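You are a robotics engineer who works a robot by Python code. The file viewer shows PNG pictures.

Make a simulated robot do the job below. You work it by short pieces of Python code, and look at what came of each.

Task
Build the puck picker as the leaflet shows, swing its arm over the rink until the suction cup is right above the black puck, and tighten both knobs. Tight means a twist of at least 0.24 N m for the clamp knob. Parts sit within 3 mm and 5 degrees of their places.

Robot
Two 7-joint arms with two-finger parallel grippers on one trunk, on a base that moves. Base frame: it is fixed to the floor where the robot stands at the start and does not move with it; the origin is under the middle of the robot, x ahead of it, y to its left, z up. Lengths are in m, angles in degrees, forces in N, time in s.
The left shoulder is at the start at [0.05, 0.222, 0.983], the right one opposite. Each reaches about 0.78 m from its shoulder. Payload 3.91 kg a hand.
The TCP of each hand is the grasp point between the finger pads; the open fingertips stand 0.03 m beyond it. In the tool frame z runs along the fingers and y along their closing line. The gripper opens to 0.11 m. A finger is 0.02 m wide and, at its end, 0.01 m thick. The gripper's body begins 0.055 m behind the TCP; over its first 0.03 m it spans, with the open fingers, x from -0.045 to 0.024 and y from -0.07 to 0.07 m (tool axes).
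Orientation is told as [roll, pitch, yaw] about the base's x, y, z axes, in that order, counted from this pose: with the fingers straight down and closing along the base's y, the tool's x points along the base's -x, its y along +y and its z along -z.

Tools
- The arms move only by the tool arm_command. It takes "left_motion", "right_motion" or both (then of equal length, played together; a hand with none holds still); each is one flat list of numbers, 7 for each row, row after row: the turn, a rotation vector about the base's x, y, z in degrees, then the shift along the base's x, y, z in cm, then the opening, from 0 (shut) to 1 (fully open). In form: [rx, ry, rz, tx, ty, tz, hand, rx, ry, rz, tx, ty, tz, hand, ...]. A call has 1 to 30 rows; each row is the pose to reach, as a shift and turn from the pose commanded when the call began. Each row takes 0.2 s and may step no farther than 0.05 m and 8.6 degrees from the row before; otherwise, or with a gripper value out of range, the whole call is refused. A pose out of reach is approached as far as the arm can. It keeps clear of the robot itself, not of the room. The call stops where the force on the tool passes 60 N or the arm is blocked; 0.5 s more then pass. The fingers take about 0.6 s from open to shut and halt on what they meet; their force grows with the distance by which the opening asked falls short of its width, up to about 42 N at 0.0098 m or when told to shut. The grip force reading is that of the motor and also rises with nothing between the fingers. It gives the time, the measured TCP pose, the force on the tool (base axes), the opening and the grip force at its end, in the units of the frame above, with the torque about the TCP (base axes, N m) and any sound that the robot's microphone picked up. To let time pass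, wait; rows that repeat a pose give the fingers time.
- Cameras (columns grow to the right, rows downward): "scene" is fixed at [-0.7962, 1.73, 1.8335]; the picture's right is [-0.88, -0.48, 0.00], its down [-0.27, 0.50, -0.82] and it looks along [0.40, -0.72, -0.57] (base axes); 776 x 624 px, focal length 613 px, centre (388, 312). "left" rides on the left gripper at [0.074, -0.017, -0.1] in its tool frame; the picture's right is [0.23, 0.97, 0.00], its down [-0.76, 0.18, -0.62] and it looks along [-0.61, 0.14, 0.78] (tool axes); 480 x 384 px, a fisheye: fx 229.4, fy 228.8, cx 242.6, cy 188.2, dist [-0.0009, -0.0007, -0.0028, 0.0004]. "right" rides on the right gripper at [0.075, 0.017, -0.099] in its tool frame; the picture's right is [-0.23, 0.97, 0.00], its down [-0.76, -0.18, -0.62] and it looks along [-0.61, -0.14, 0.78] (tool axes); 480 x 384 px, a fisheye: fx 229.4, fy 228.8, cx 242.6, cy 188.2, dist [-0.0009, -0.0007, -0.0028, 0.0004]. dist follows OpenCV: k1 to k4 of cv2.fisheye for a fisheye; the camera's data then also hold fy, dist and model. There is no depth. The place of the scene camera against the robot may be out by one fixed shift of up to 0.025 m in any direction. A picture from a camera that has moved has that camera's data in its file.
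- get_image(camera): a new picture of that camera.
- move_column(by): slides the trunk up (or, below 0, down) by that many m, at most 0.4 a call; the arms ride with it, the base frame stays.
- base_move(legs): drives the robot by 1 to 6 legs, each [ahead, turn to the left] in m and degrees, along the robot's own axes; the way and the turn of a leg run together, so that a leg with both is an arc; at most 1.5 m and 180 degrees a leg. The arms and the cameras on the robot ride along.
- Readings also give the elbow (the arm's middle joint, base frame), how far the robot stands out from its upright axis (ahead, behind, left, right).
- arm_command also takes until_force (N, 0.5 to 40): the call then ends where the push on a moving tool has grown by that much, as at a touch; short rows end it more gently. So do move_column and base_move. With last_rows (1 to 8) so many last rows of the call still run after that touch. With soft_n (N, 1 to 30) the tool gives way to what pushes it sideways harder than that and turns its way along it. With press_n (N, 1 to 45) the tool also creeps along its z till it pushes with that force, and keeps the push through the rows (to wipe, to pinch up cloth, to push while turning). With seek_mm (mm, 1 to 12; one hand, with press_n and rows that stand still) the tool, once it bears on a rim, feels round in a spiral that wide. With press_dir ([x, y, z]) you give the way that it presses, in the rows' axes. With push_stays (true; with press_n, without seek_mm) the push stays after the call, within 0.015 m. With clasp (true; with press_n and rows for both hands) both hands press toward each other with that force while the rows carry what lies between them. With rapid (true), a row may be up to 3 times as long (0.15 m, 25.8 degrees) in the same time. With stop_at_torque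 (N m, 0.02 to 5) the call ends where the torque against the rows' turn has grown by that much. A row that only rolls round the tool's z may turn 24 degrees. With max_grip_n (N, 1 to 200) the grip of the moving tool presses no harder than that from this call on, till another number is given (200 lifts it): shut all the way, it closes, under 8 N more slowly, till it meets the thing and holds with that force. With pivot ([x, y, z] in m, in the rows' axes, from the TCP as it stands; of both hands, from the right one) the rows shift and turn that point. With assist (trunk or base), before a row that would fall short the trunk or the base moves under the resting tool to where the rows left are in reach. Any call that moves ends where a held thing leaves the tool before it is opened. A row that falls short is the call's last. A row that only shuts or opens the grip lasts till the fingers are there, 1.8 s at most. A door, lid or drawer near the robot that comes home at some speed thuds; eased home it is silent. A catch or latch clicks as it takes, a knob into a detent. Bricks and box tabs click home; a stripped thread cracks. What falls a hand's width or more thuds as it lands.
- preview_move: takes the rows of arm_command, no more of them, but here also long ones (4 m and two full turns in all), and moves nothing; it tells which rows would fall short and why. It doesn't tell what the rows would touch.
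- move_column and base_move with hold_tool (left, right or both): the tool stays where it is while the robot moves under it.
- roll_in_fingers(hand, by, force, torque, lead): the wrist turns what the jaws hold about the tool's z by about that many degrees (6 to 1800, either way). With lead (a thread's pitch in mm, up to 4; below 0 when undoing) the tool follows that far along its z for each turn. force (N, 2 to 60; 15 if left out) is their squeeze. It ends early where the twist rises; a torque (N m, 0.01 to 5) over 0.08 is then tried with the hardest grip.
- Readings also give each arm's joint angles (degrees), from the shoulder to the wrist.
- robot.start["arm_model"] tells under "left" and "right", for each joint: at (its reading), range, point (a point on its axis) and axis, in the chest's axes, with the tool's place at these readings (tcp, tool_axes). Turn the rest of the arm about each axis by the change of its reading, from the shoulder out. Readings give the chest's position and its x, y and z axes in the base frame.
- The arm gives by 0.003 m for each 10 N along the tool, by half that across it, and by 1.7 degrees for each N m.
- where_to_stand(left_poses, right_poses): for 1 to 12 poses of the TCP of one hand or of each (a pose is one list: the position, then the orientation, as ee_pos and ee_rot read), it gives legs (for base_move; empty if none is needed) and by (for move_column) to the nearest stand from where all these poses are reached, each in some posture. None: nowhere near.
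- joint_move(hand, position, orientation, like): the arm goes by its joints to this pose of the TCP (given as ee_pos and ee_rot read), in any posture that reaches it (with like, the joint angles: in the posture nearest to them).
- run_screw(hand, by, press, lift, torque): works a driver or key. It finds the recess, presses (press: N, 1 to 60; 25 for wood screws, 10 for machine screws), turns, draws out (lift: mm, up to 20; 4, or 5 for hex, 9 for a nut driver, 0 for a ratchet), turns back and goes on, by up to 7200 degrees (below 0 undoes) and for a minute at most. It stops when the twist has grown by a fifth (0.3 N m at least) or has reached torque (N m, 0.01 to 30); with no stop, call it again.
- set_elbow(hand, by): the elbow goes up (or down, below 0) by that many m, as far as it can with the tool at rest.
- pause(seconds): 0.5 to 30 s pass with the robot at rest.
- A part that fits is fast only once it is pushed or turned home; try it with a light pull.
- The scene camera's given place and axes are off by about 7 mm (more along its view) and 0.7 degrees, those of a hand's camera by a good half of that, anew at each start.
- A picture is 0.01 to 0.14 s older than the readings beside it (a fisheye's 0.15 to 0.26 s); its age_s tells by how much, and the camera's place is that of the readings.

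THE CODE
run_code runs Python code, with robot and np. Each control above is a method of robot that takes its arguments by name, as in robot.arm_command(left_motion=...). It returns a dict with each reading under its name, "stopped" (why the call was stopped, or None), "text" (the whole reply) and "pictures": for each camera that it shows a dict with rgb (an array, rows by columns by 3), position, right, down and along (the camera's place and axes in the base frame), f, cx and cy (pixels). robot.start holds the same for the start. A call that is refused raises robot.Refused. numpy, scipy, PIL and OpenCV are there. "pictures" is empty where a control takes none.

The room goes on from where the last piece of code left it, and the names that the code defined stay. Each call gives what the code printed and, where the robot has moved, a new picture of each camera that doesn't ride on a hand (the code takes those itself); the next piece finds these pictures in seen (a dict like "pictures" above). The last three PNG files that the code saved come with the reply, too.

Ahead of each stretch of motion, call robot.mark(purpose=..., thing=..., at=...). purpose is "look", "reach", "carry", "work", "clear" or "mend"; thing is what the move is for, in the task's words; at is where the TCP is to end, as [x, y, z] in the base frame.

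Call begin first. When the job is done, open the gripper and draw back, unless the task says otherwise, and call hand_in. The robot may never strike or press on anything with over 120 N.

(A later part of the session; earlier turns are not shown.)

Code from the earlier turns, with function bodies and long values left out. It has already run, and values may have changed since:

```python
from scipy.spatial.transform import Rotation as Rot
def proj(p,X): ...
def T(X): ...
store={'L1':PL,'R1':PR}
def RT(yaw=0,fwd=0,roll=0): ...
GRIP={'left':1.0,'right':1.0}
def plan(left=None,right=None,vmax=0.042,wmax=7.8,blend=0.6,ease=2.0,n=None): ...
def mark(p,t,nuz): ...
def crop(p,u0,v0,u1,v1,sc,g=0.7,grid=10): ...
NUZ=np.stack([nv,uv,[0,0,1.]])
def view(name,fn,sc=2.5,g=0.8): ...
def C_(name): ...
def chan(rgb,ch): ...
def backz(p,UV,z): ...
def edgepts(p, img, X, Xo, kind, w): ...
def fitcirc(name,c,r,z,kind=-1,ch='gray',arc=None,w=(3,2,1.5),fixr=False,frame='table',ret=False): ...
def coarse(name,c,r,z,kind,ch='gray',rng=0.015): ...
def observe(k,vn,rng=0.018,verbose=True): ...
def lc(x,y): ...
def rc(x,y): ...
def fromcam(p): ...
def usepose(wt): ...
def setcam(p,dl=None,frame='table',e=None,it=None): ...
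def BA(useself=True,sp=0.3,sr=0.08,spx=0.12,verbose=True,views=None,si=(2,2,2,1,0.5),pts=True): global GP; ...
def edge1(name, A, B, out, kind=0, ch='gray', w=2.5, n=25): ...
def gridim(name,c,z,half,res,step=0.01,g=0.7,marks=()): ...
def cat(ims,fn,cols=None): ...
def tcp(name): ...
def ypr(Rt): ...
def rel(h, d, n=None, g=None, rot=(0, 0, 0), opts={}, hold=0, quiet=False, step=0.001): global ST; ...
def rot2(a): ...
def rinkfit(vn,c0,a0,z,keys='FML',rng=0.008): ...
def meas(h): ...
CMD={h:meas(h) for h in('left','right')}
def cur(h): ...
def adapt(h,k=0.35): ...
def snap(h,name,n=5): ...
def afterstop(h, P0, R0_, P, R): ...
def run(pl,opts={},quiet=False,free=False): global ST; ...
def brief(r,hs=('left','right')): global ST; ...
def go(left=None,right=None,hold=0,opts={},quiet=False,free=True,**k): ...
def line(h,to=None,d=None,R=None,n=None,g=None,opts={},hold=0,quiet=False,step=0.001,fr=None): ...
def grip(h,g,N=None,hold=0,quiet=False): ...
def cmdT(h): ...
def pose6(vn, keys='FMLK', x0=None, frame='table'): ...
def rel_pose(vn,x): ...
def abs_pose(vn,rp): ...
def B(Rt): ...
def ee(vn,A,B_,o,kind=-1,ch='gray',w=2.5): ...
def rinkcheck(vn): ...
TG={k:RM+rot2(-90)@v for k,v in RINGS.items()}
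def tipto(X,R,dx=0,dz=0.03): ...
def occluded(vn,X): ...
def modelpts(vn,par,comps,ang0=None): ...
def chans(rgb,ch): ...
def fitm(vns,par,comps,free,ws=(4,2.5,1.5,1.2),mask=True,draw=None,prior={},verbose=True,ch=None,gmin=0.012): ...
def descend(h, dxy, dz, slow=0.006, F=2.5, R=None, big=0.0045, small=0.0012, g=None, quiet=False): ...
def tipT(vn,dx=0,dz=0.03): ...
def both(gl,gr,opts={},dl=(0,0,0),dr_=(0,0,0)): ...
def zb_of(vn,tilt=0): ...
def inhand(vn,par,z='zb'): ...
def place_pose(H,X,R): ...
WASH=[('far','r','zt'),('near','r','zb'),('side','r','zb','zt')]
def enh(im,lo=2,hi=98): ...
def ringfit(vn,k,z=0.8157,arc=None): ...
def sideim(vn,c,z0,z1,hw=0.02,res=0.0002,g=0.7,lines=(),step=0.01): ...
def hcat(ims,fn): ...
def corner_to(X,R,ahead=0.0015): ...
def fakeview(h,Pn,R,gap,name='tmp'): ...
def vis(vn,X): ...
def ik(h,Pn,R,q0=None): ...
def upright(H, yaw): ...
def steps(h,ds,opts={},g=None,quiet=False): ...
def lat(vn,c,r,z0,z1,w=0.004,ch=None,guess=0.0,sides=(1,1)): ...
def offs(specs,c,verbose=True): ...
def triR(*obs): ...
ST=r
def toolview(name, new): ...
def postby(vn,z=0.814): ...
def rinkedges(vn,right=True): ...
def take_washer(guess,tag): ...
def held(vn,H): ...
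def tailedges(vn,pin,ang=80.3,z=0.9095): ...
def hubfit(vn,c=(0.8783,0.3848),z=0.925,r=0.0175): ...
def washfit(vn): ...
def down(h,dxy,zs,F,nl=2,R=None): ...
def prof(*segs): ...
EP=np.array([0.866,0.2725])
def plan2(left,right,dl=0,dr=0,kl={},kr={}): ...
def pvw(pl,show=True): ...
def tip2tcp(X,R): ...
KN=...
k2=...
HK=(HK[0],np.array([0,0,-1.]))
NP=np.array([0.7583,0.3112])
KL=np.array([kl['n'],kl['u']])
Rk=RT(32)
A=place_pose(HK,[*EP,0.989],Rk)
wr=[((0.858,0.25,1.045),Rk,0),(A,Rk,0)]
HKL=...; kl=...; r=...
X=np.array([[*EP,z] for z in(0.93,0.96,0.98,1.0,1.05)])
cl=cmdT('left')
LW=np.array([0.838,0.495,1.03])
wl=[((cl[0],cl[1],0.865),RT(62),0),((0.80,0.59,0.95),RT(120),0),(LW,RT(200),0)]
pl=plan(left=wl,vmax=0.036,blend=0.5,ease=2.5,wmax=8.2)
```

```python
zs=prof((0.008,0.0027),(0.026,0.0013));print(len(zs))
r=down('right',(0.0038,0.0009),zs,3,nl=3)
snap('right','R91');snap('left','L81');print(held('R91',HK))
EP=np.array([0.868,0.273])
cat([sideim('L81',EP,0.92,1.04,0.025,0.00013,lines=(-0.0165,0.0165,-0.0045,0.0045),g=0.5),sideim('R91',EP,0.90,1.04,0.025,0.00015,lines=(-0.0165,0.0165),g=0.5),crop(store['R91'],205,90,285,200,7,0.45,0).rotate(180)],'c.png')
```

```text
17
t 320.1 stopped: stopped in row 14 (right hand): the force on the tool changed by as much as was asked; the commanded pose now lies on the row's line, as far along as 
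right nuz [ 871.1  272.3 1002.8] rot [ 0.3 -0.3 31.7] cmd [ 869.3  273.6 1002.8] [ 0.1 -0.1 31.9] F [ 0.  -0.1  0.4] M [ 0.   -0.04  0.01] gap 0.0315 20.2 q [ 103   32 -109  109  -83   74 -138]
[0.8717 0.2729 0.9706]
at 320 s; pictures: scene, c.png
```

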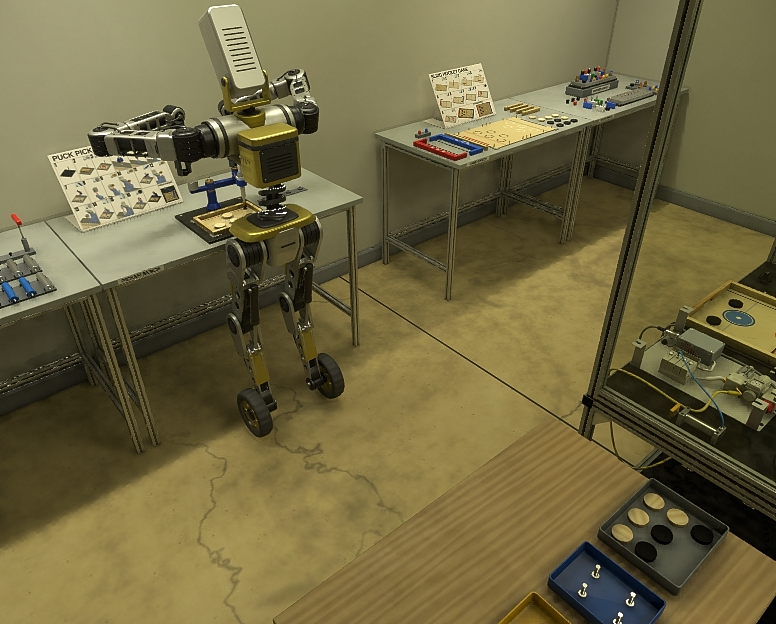

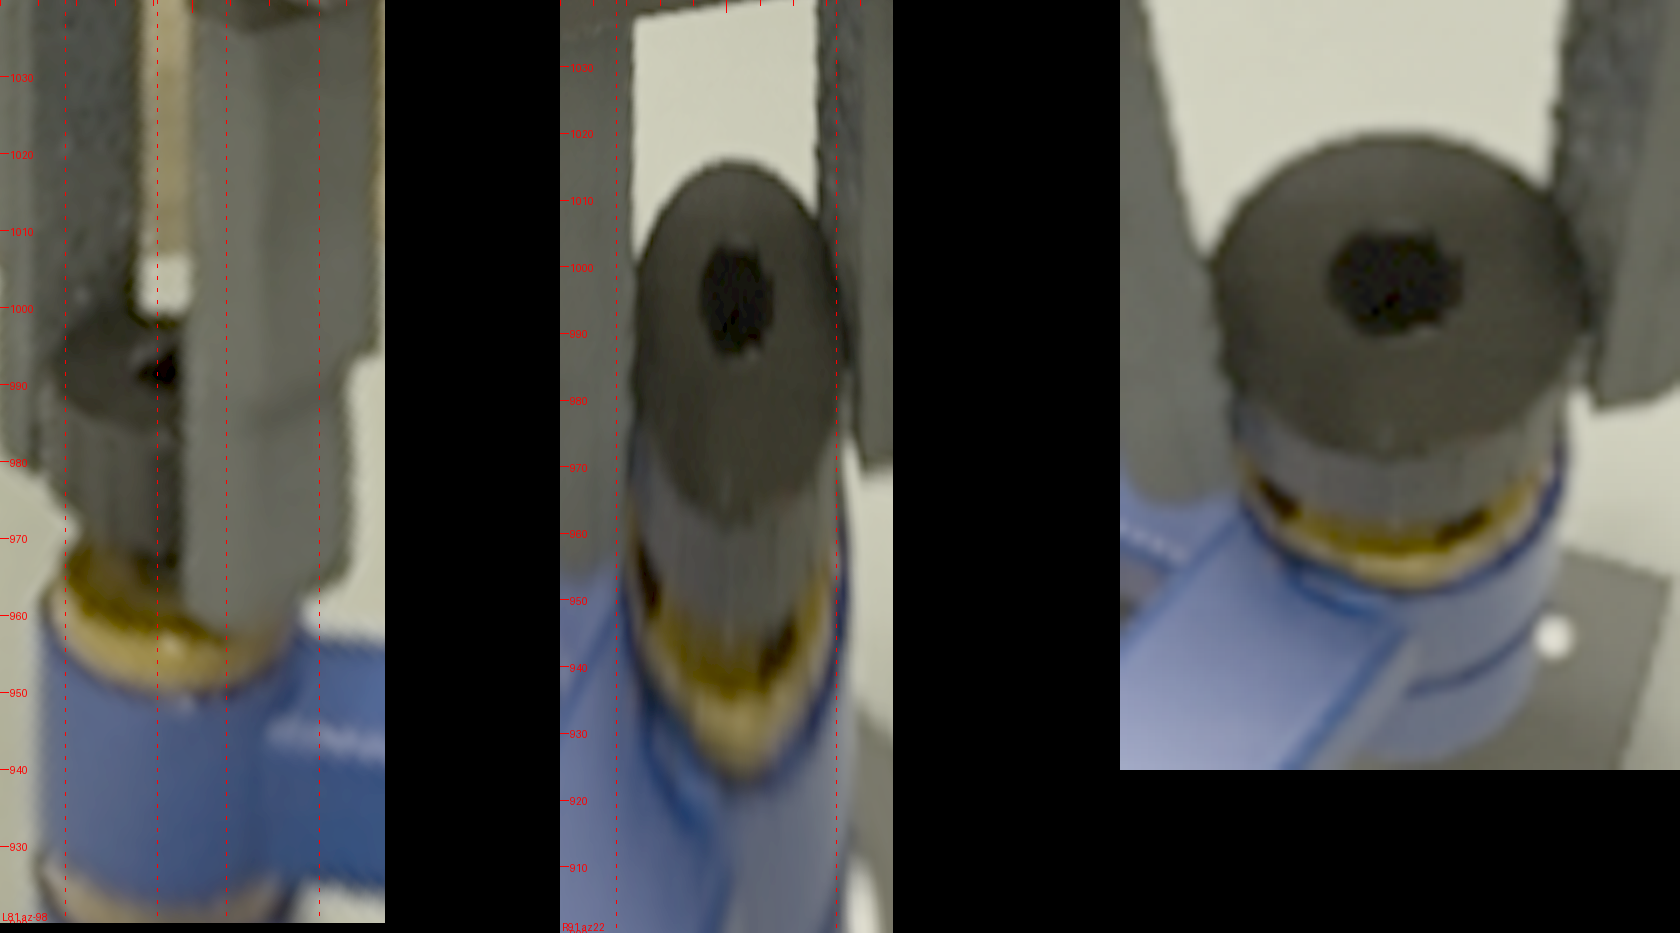

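```python
def yawof(R): return np.degrees(np.arctan2(*(NUZ@R@[-1,0,0])[1::-1]))
def twist(h,deg,step=20,opts={},lead=0,g=None,ramp=True):
    # deg>0: clockwise seen from above (about the tool's z)
    global ST
    P,R=CMD[h];z=R[:,2];n=int(np.ceil(abs(deg)/step));a=np.ones(n)
    if ramp and n>3: a=np.r_[0.5,a,0.5][:30]
    a=np.cumsum(a)/a.sum()*deg
    rows=np.concatenate([np.r_[z*t,z*lead*t/360*0.1,GRIP[h] if g is None else g] for t in a])
    j0=ST[h+'_joint angles'][6];z0=ST[h+'_ee_pos'][2]
    r=robot.arm_command(**{h+'_motion':[float(x) for x in rows]},**opts);ST=r
    if g is not None: GRIP[h]=g
    Pm,Rm=meas(h);d=deg
    if r['stopped']: d=np.degrees(Rot.from_matrix(R.T@Rm).as_rotvec()[2]);d+=360*np.round((r[h+'_joint angles'][6]-j0)*(1 if h=='right' else -1)/360-d/360)
    CMD[h]=(np.array([P[0],P[1],Pm[2] if 'press_n' in opts else P[2]-lead*d/360e3]),Rot.from_rotvec(np.radians(d)*z).as_matrix()@R)
    brief(r,[h]);print('turned',round(d,1),'dz mm',round((Pm[2]-z0)*1000,1));return r
mark('work','knob on the elbow pin',(0.869,0.273,0.997))
r=twist('right',280,step=20,opts=dict(press_n=4,stop_at_torque=0.12))
print(r['text'][:600])
snap('right','R92');snap('left','L82');print(held('R92',HK))
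cat([sideim(v,EP,0.92,1.04,0.025,0.00013,lines=(-0.0165,0.0165,-0.0045,0.0045),g=0.5) for v in('L81','L82')]+[crop(store['R92'],205,90,285,200,7,0.45,0).rotate(180)],'c.png')
```

```text
t 323.7 stopped: None
right nuz [ 871.2  272.7 1000.4] rot [ -0.3   0.  112. ] cmd [ 869.3  273.6 1000.4] [ -0.1  -0.1 111.9] F [-0.4 -0.9  1.7] M [ 0.09 -0.03  0.05] gap 0.0315 20.4 q [ 107   30 -114  109  -81   71  142]
turned 280 dz mm -2.4
time_s: 323.7
left_ee_pos: [0.9591, 0.1697, 1.0281]
left_ee_rot: [-0.3, 0.1, 179.5]
left_force: [-1.1, 0.2, -0.2]
left_moment: [0.01, 0.0, -0.04]
left_finger_gap: 0.0331
left_finger_force: 20.5
left_joint angles: [86.9, 40.0, -85.3, 117.6, -90.8, 93.8, 97.5]
left_elbow: [0.9804, 0.4587, 1.2045]
right_ee_pos: [0.9116, -0.0481, 1.0004]
right_ee_rot: [-0.3, 0.0, 91.6]
right_force: [-0.7, -0.7, 1.7]
right_moment: [0.07, -0.06, 0.05]
right_finger_gap: 0.0315
right_finger_force: 20.4
right_joint angles: [106.6, 30.2, -114.0, 108.6, -81.0, 70.8, 141.7]
right_elbow: [0.7322, -0.2557, 1.2822]
right joi
[0.8704 0.272  0.9681]
at 324 s; pictures: scene, c.png
```

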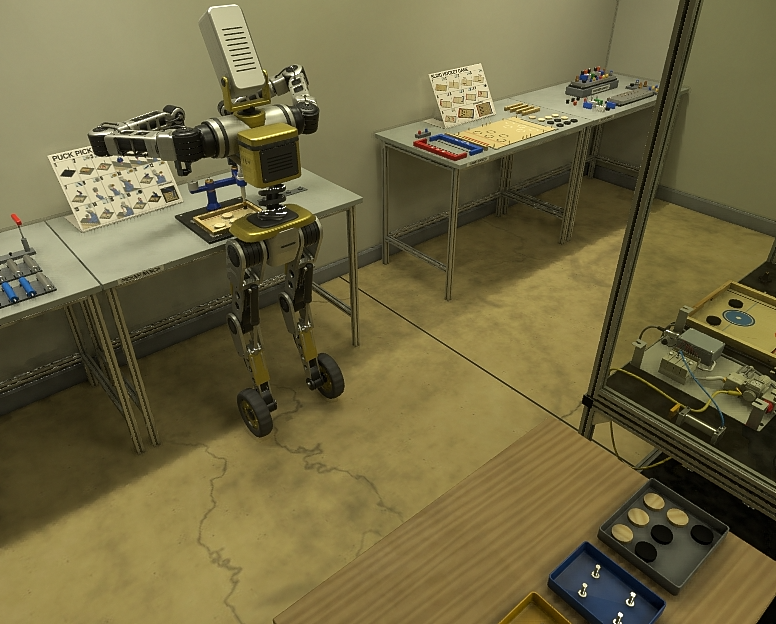

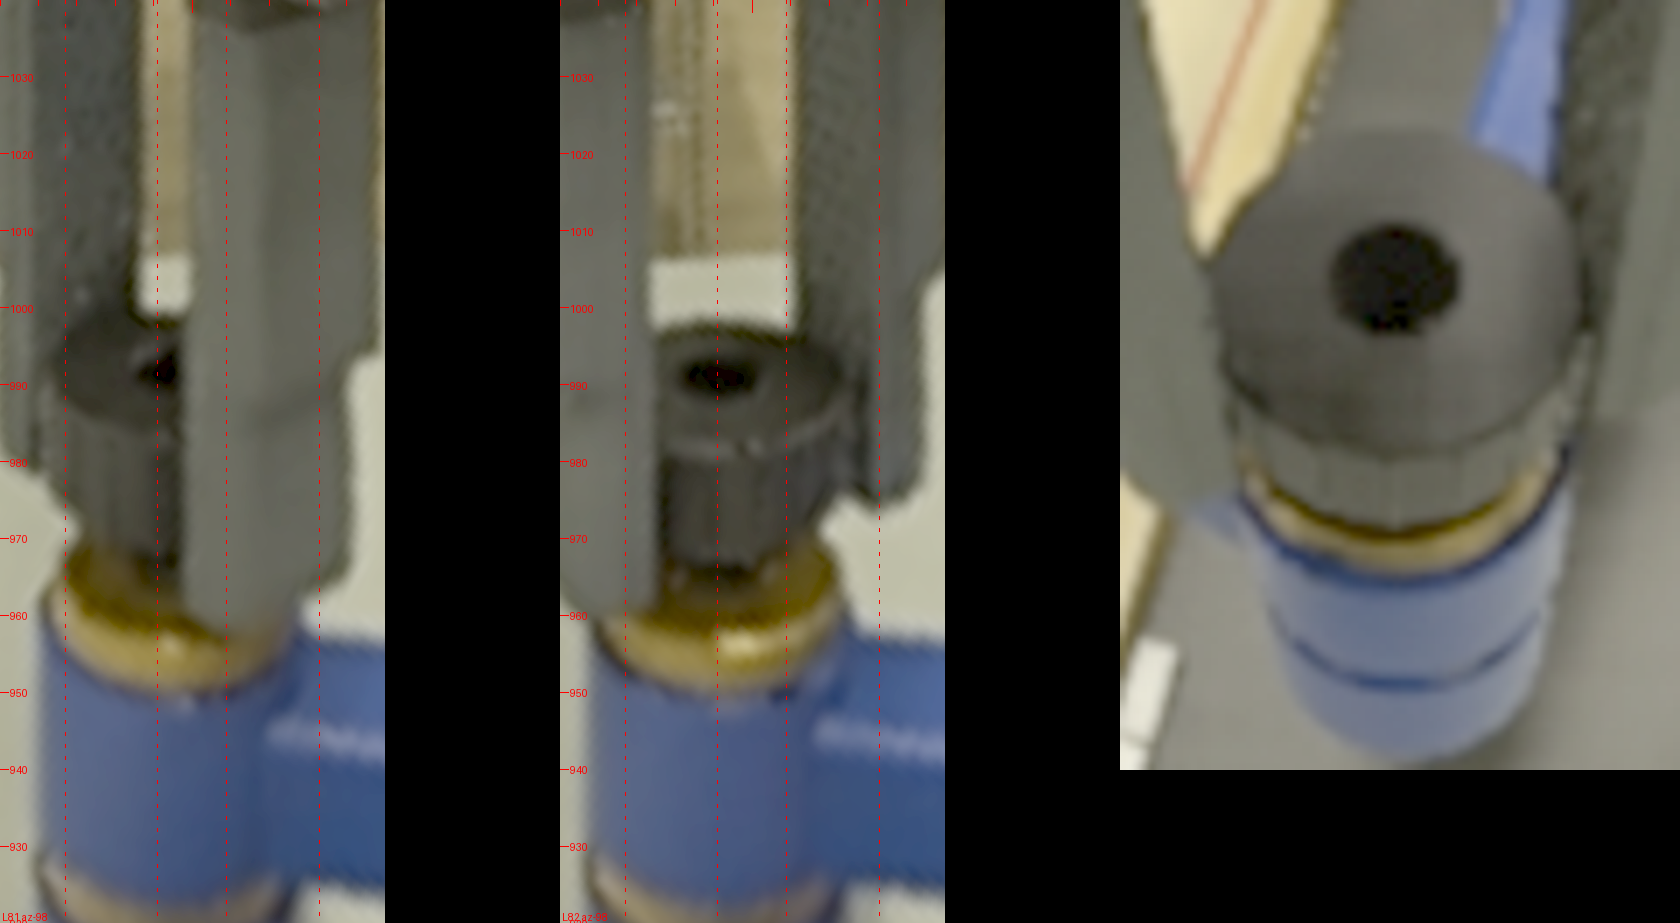

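```python
print(r['text'][600:])
def stroke(h,back,fwd,step=20,torque=0.07,press=3):
    grip(h,0.385,quiet=True)
    twist(h,-back,step=24)
    r=grip(h,0,quiet=True);print('grip',r[h+'_finger_gap'],T(np.array(r[h+'_force'])),r[h+'_moment'])
    return twist(h,fwd,step=step,opts=dict(press_n=press,stop_at_torque=torque))
r=stroke('right',288,288,step=20,torque=0.09)
snap('right','R93');snap('left','L83');print(held('R93',HK))
cat([sideim(v,EP,0.92,1.04,0.025,0.00013,lines=(-0.0165,0.0165,-0.0045,0.0045),g=0.5) for v in('L82','L83')]+[crop(store['R93'],205,90,285,200,7,0.45,0).rotate(180)],'c.png')
```

```text
nts allow a turn about the tool's z of: [30.0, -310.0]
trunk travel left (down, up): [-0.456, 0.027]
robot x, y, heading: [0.5676, 0.1866, -20.6]
stands out: [0.464, 0.293, 0.458, 0.423]
chest position: [0.5679, 0.1864, 1.2127]
chest axes: [[0.9368, -0.35, 0.0001], [0.35, 0.9368, 0.0002], [-0.0002, -0.0001, 1.0]]
t 327.6 stopped: None
right nuz [871.6 273.6 999.1] rot [ 0.2  0.2 40.1] cmd [ 869.3  273.6 1000.4] [ 0.1 -0.1 39.9] F [0.3 0.3 0.4] M [-0.   -0.04 -0.05] gap 0.043 0.0 q [  99   32 -104  108  -86   79 -146]
turned -288 dz mm -0.4
grip 0.0317 [-0.591  -2.1403  1.4   ] [-0.05, 0.0, 0.0]
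t 333.8 stopped: None
right nuz [870.3 272.8 998.9] rot [ -0.1   0.  111.7] cmd [869.3 273.6 998.9] [ -0.1  -0.1 111.9] F [-0.9 -3.4  1.1] M [-0.09 -0.09  0.04] gap 0.0317 20.0 q [  98   32 -104  108  -86   79  143]
turned 288 dz mm -0.6
[0.871  0.2718 0.9671]
at 334 s; pictures: scene, c.png
```

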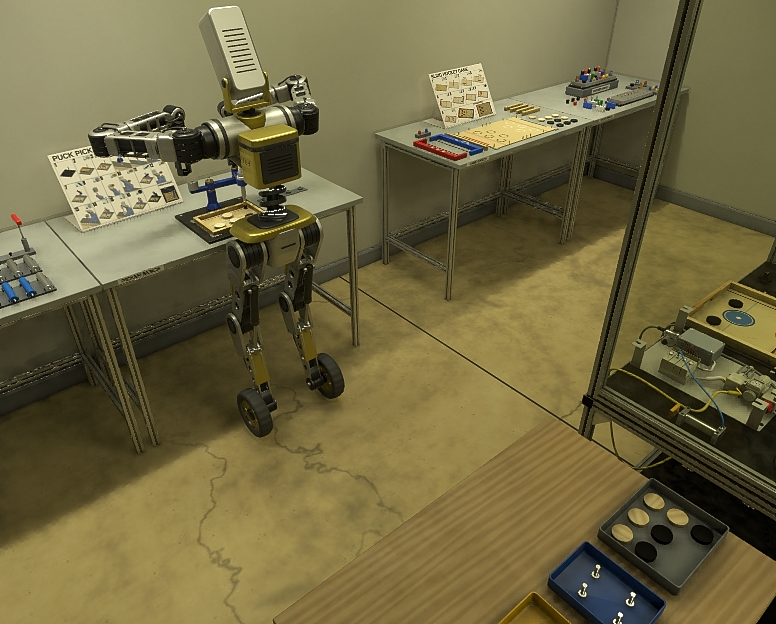

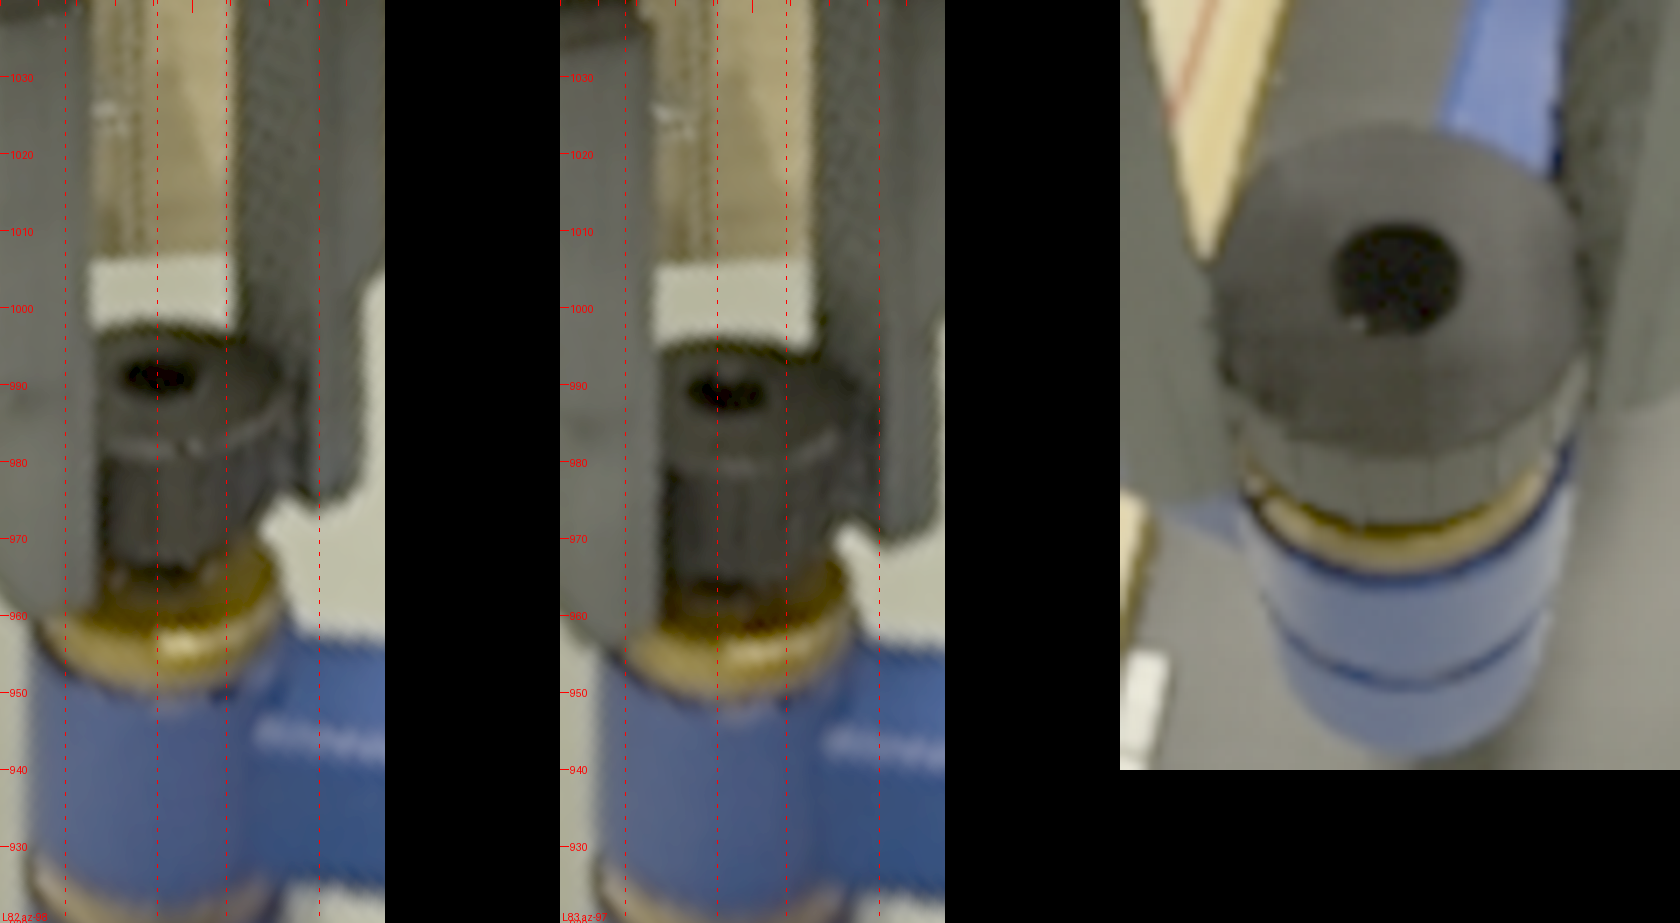

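```python
def roll(h,**k):
    global ST
    P0=meas(h)[0];r=robot.roll_in_fingers(hand=h,**k);ST=r;Pm,Rm=meas(h);CMD[h]=(Pm,Rm);GRIP[h]=r[h+'_finger_gap']/0.11
    brief(r,[h]);print(r['stopped']);print('dz',((Pm-P0)*1000).round(1));return r
r=roll('right',by=1800,force=15,torque=0.05,lead=1.25)
print([l for l in r['text'].split('\n') if not l.startswith(('left_','right_','chest','stands'))])
snap('right','R94');snap('left','L84');view('R94','a.png')
cat([sideim(v,EP,0.92,1.04,0.025,0.00013,lines=(-0.0165,0.0165,-0.0045,0.0045),g=0.5) for v in('L83','L84')]+[crop(store['R94'],205,90,285,200,7,0.45,0).rotate(180)],'c.png')
```

```text
t 407.4 stopped: the twist at the wrist rose to the torque asked for
right nuz [867.8 273.7 997.8] rot [  -0.1    0.4 -109.7] cmd [867.8 273.7 997.8] [  -0.1    0.4 -109.7] F [ 0.  -0.3 -0.1] M [0.01 0.01 0.  ] gap 0.0488 0.1 q [ 79  34 -81 109 -98  95   4]
 > left_mean force [-0.08, 0.1, -0.41]
 > right_mean force [-0.06, 0.32, -0.05]
 > fingers rolled 821.0
 > strokes 7
the twist at the wrist rose to the torque asked for
dz [-2.   1.7 -1.1]
['time_s: 407.4', 'trunk travel left (down, up): [-0.452, 0.031]', 'robot x, y, heading: [0.5676, 0.1866, -20.6]', 'fingers rolled: 821.0', 'strokes: 7', 'stopped: the twist at the wrist rose to the torque asked for']
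at 407 s; pictures: scene, a.png, c.png
```

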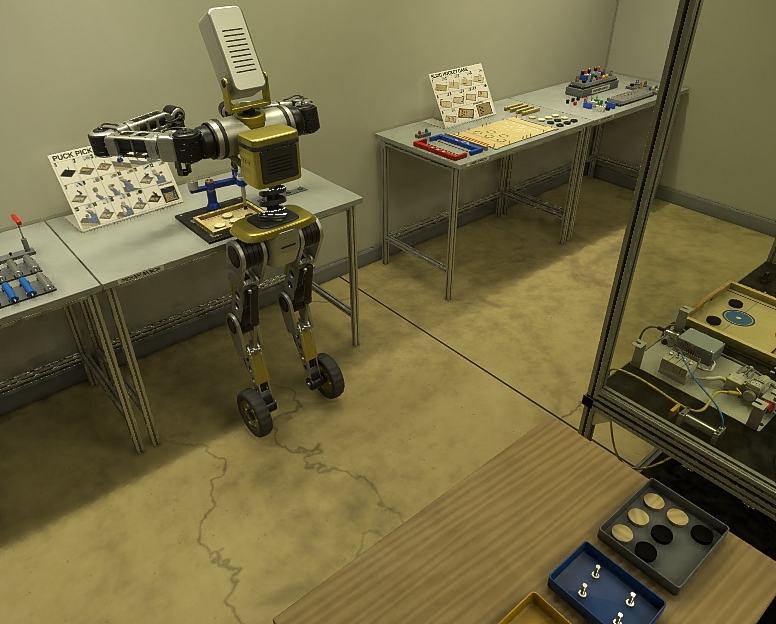

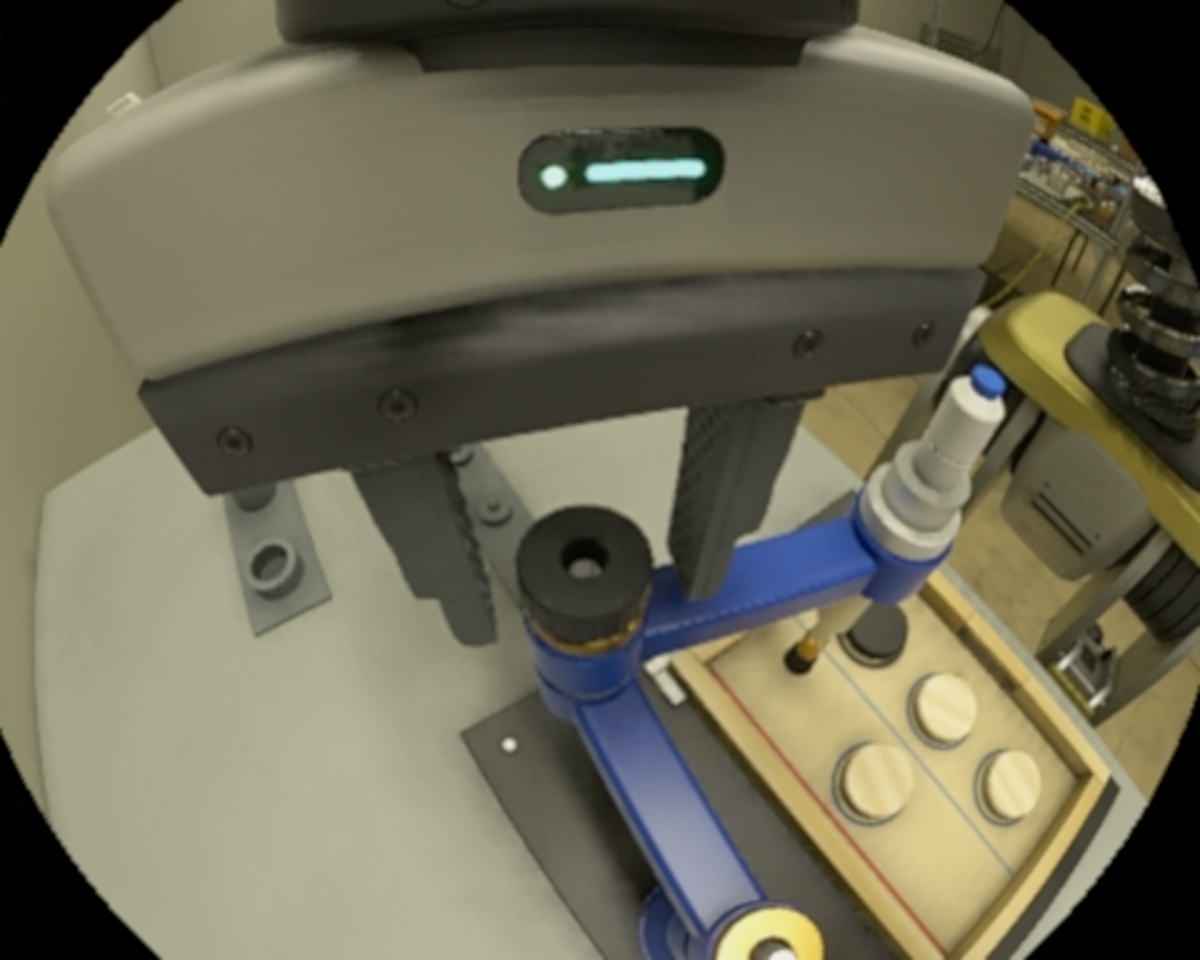

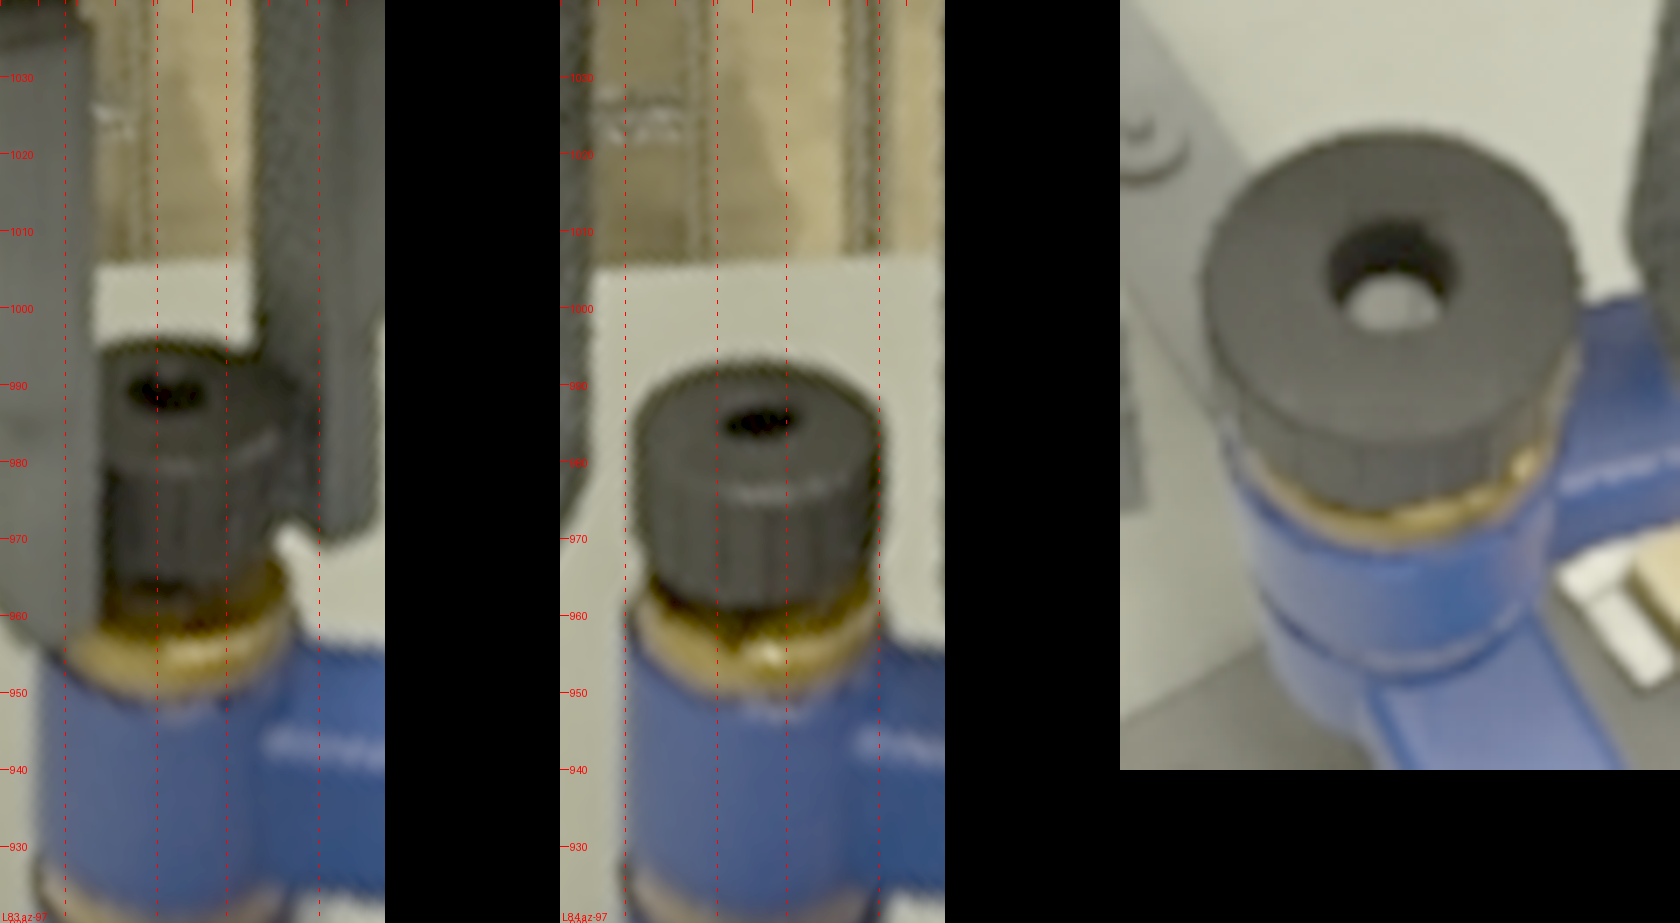

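```python
def armstate(v,E0,C0,P0=(0.881,0.387),zk=0.984,show=None,knobE=True):
    out={}
    try:
        if knobE: e=fitm(v,dict(n=E0[0],u=E0[1],r=0.0165,rh=0.0054,zt=zk,zb=zk-0.0135),KN,['n','u'],ws=(5,3,2,1.5),draw=show)
        else: e=fitm(v,dict(n=E0[0],u=E0[1],r=0.016,zt=0.964,zb=0.960),WASH,['n','u'],ch='yel',ws=(5,3,2,1.5),draw=show)
        out['E']=np.array([e['n'],e['u']])
    except Exception as x: print(x)
    return out
for v in('R89','R94'):
    pass
cat([gridim('R89',(0.81,0.33),0.956,(0.09,0.09),0.0002),gridim('R94',(0.81,0.33),0.956,(0.09,0.09),0.0002)],'a.png')
cat([gridim(v,(0.76,0.31),0.833,0.035,0.00015) for v in('R86','R89','R94','L80','L84')],'b.png')
```

```text
at 407 s; pictures: a.png
```

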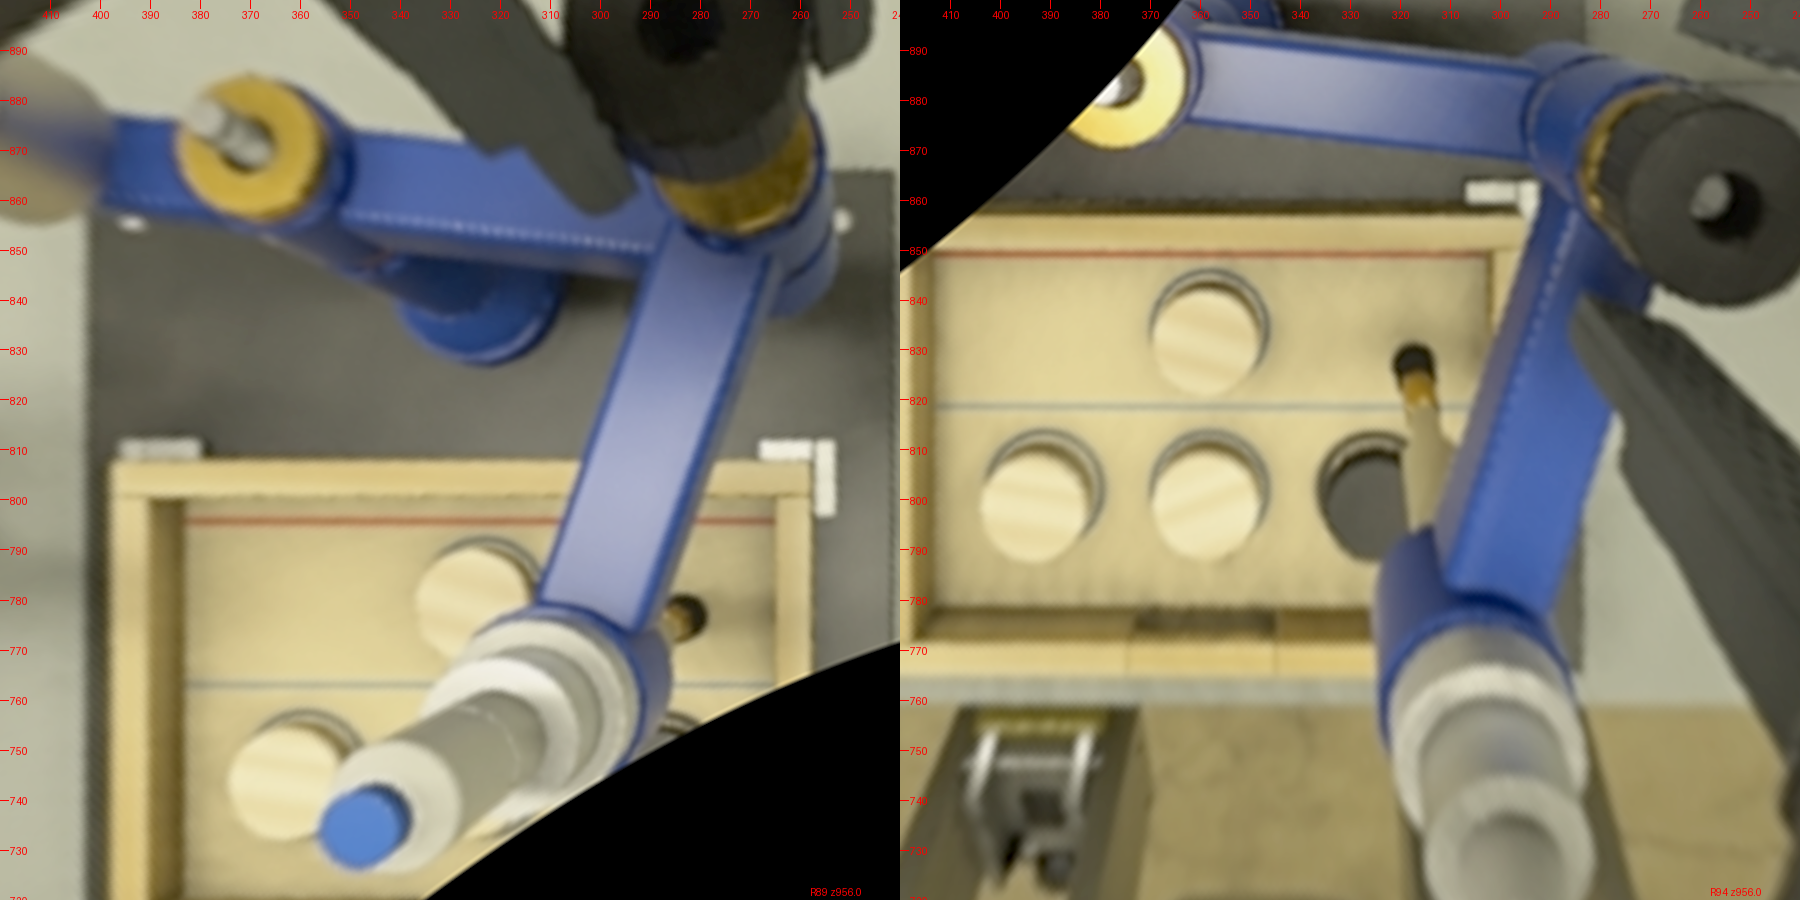

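```python
cr=cmdT('right');cl=cmdT('left');PC=np.array([0.8812,0.3872])
wr=[((cr[0],cr[1],1.03),RT(-110),0.44),((0.85,0.235,1.06),RT(-106),0.42),((0.77,0.165,1.075),RT(-95),0.40)]
Rk=RT(225);A=place_pose(HKL,[*PC,0.959],Rk)
wl=[((0.874,0.405,1.018),RT(221),0),(A,Rk,0)]
pl=plan2(wl,wr,dl=4,kl=dict(vmax=0.028))
if pvw(pl):
    mark('carry','knob onto the post',place_pose(HKL,[*PC,0.94],Rk))
    run(pl,free=True);snap('right','R95');snap('left','L85');view('L85','a.png');print(held('L85',HKL))
    cat([sideim('L85',PC,0.87,1.01,0.025,0.00015,lines=(-0.0165,0.0165),g=0.5),gridim('L85',PC,0.932,0.025,0.0001,0.005,marks=[(*PC,0.016)]),gridim('L85',PC,0.9285,0.025,0.0001,0.005,marks=[(*PC,0.016),(*PC,0.0175)])],'c.png')
```

```text
preview 11 rows: every row is in reach
[[ 839  494 1029  868  273 1008]
 [ 839  494 1029  865  268 1028]
 [ 839  494 1029  856  249 1049]
 [ 839  494 1029  839  226 1061]
 [ 842  487 1028  815  205 1066]
 [ 849  469 1026  791  184 1071]
 [ 858  445 1023  776  170 1074]
 [ 868  421 1020  770  165 1075]
 [ 876  401 1009  770  165 1075]
 [ 880  391  997  770  165 1075]
 [ 881  387  992  770  165 1075]]
t 410.0 stopped: None
left nuz [881.9 384.3 991.6] rot [  -0.2   -0.1 -135.2] cmd [881.4 386.1 992.1] [  -0.1   -0.  -135.1] F [ 0.2 -0.  -0.9] M [-0.02  0.02 -0.01] gap 0.0325 20.7 q [ 84  18 -88  96 -96  91 123]
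right nuz [ 770.8  162.  1075.7] rot [  0.3  -0.2 -95.4] cmd [ 770.3  164.  1075.2] [  0.1  -0.1 -95.1] F [ 0.2 -0.3  0.5] M [-0.02  0.03  0.01] gap 0.0434 0.1 q [ 84  61 -69 136 -82 103 -10]
[0.8819 0.3839 0.9584]
at 410 s; pictures: scene, a.png, c.png
```

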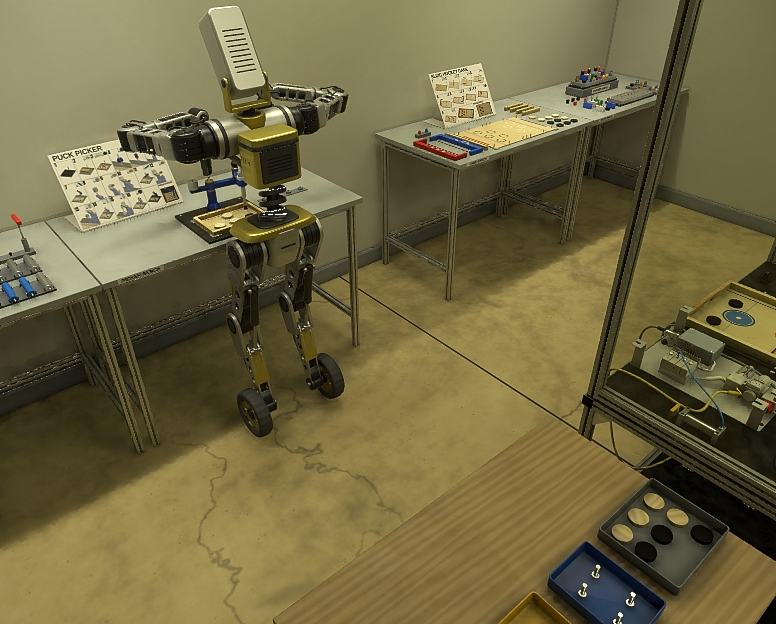

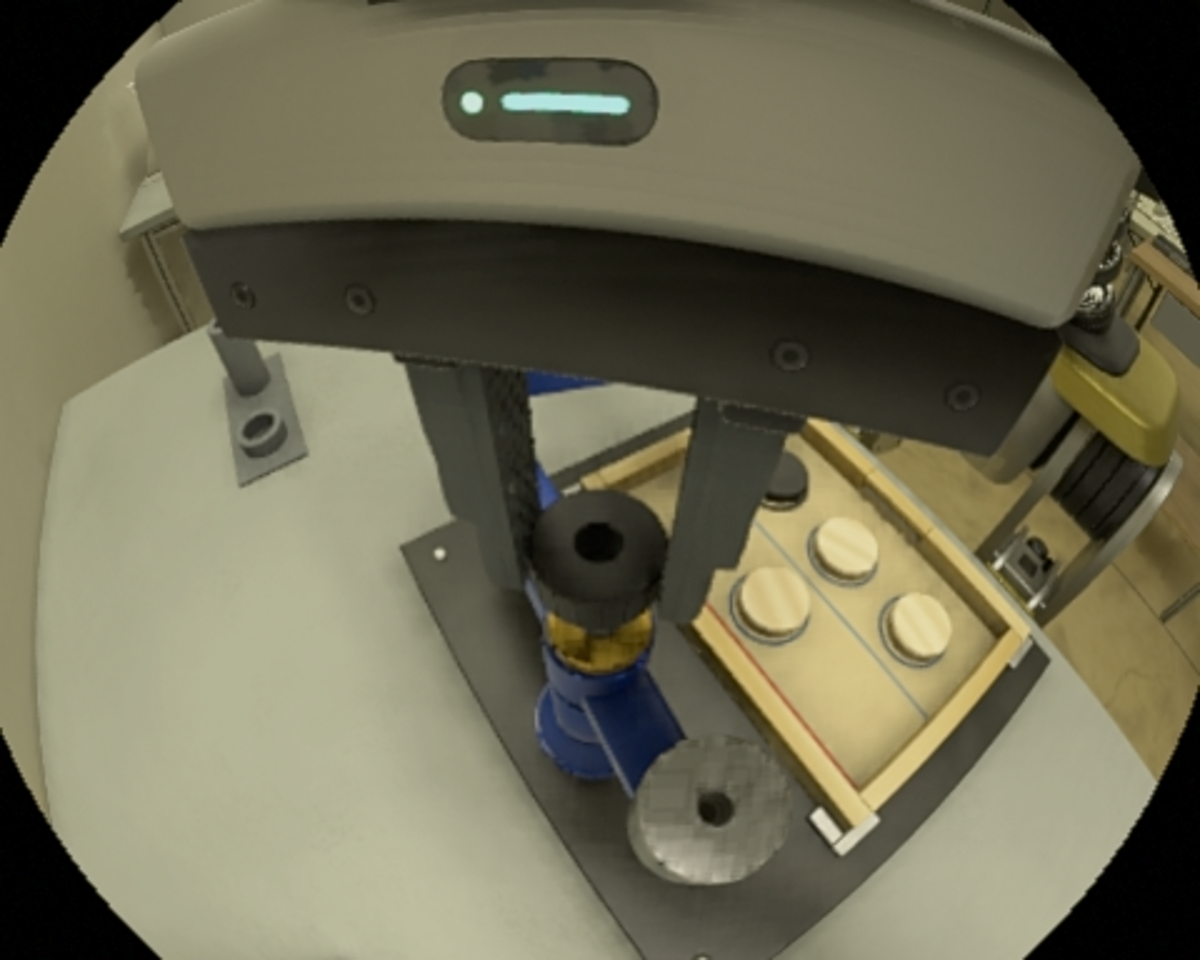

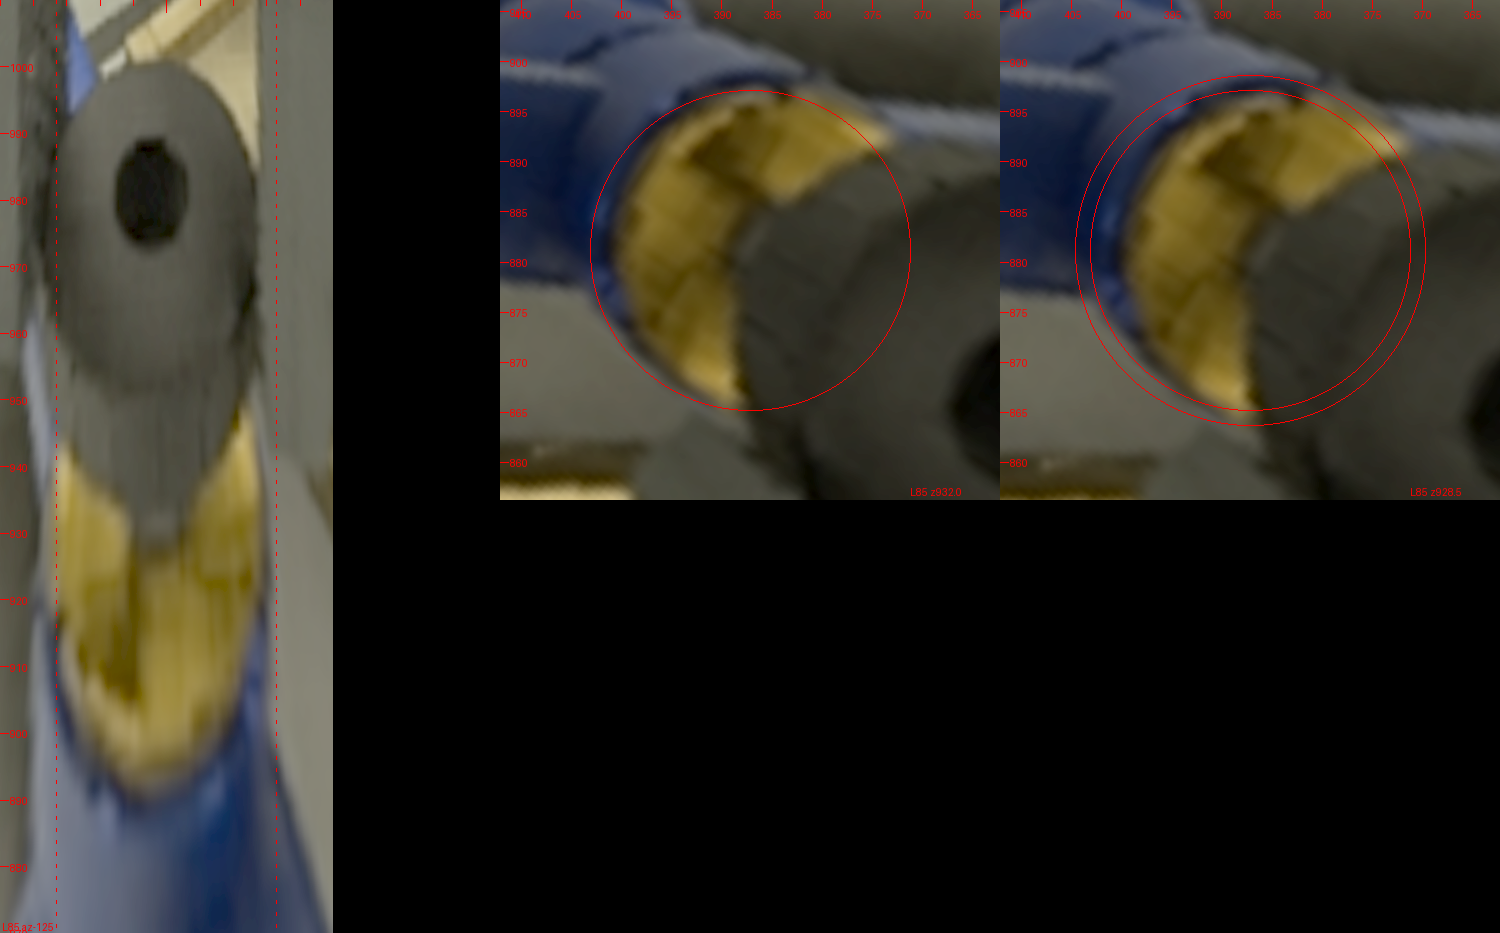

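```python
D=[]
wq=fitm('L85',dict(n=0.881,u=0.3845,r=0.016,zb=0.9285,zt=0.932),[('near','r','zb')],['n','u'],ch='yel',ws=(3,2,1.5),draw=D,mask=False)
zk=held('L85',HKL)[2];kq=fitm('L85',dict(kl,n=0.882,u=0.384,zt=zk+0.0195,zb=zk+0.006,r=0.0165),KN,['n','u'],ws=(3,2,1.5),draw=D)
print(lat('L85',PC,0.016,0.915,0.93,ch='yel',w=0.003),lat('L85',PC,0.0045,0.928,0.933,ch='yel',w=0.003))
print(postby('L85') if False else '');rinkedges('L85')
print([(fitcirc('L85',TG[k],0.0185,0.824,0,'gray',w=(4,2,1.5))['c']*1000).round(1) for k in TG],TG)
cat(D,'c.png')
```

```text
['L85'] {'n': 881.0, 'u': 383.97} med 0.2 n 22
['L85'] {'n': 882.03, 'u': 383.85} med 0.3 n 96
(np.float64(-0.0035749999999999983), np.float64(0.016117298959839335), array([-0.8155,  0.5787])) (np.float64(-0.0023499999999999984), np.float64(0.0041664697725461745), array([-0.8155,  0.5787]))

L85 back [816.5 816.4] [804.9 805. ] left [509.  505.1] right [266.4 266.2] front [640.1 641.2] plate back [926.7 926.8]
[array([702.6, 448.6]), array([703.8, 382.9]), array([705.5, 316.7]), array([765.6, 383.2])] {'F': array([0.7026, 0.452 ]), 'M': array([0.7026, 0.387 ]), 'K': array([0.7026, 0.322 ]), 'L': array([0.7656, 0.387 ])}
at 410 s; pictures: c.png
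```

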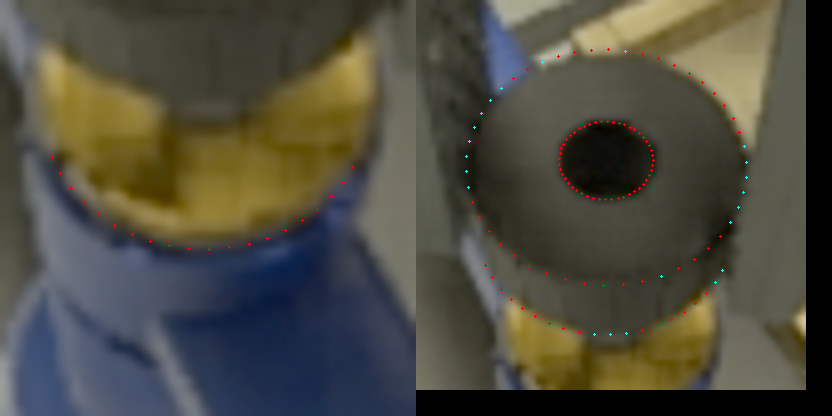

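```python
zs=prof((0.008,0.0027),(0.025,0.0013));print(len(zs))
r=down('left',(-0.0009,0.0002),zs,3.5,nl=3)
snap('left','L86');print(held('L86',HKL))
cat([sideim('L86',PC,0.87,1.01,0.025,0.00015,lines=(-0.0165,0.0165),g=0.5),crop(store['L86'],200,90,285,200,7,0.45,0).rotate(180)],'c.png')
```

```text
17
t 413.3 stopped: stopped in row 14 (left hand): the force on the tool changed by as much as was asked; the commanded pose now lies on the row's line, as far along as t
left nuz [881.4 386.7 974.7] rot [  -0.1   -0.1 -135.4] cmd [880.5 386.3 974.7] [  -0.1   -0.  -135.1] F [-2.2 -3.4  1.1] M [-0.02  0.05  0.01] gap 0.0325 20.1 q [ 82  18 -89  96 -97  89 123]
[0.8811 0.3854 0.9398]
at 413 s; pictures: scene, c.png
```

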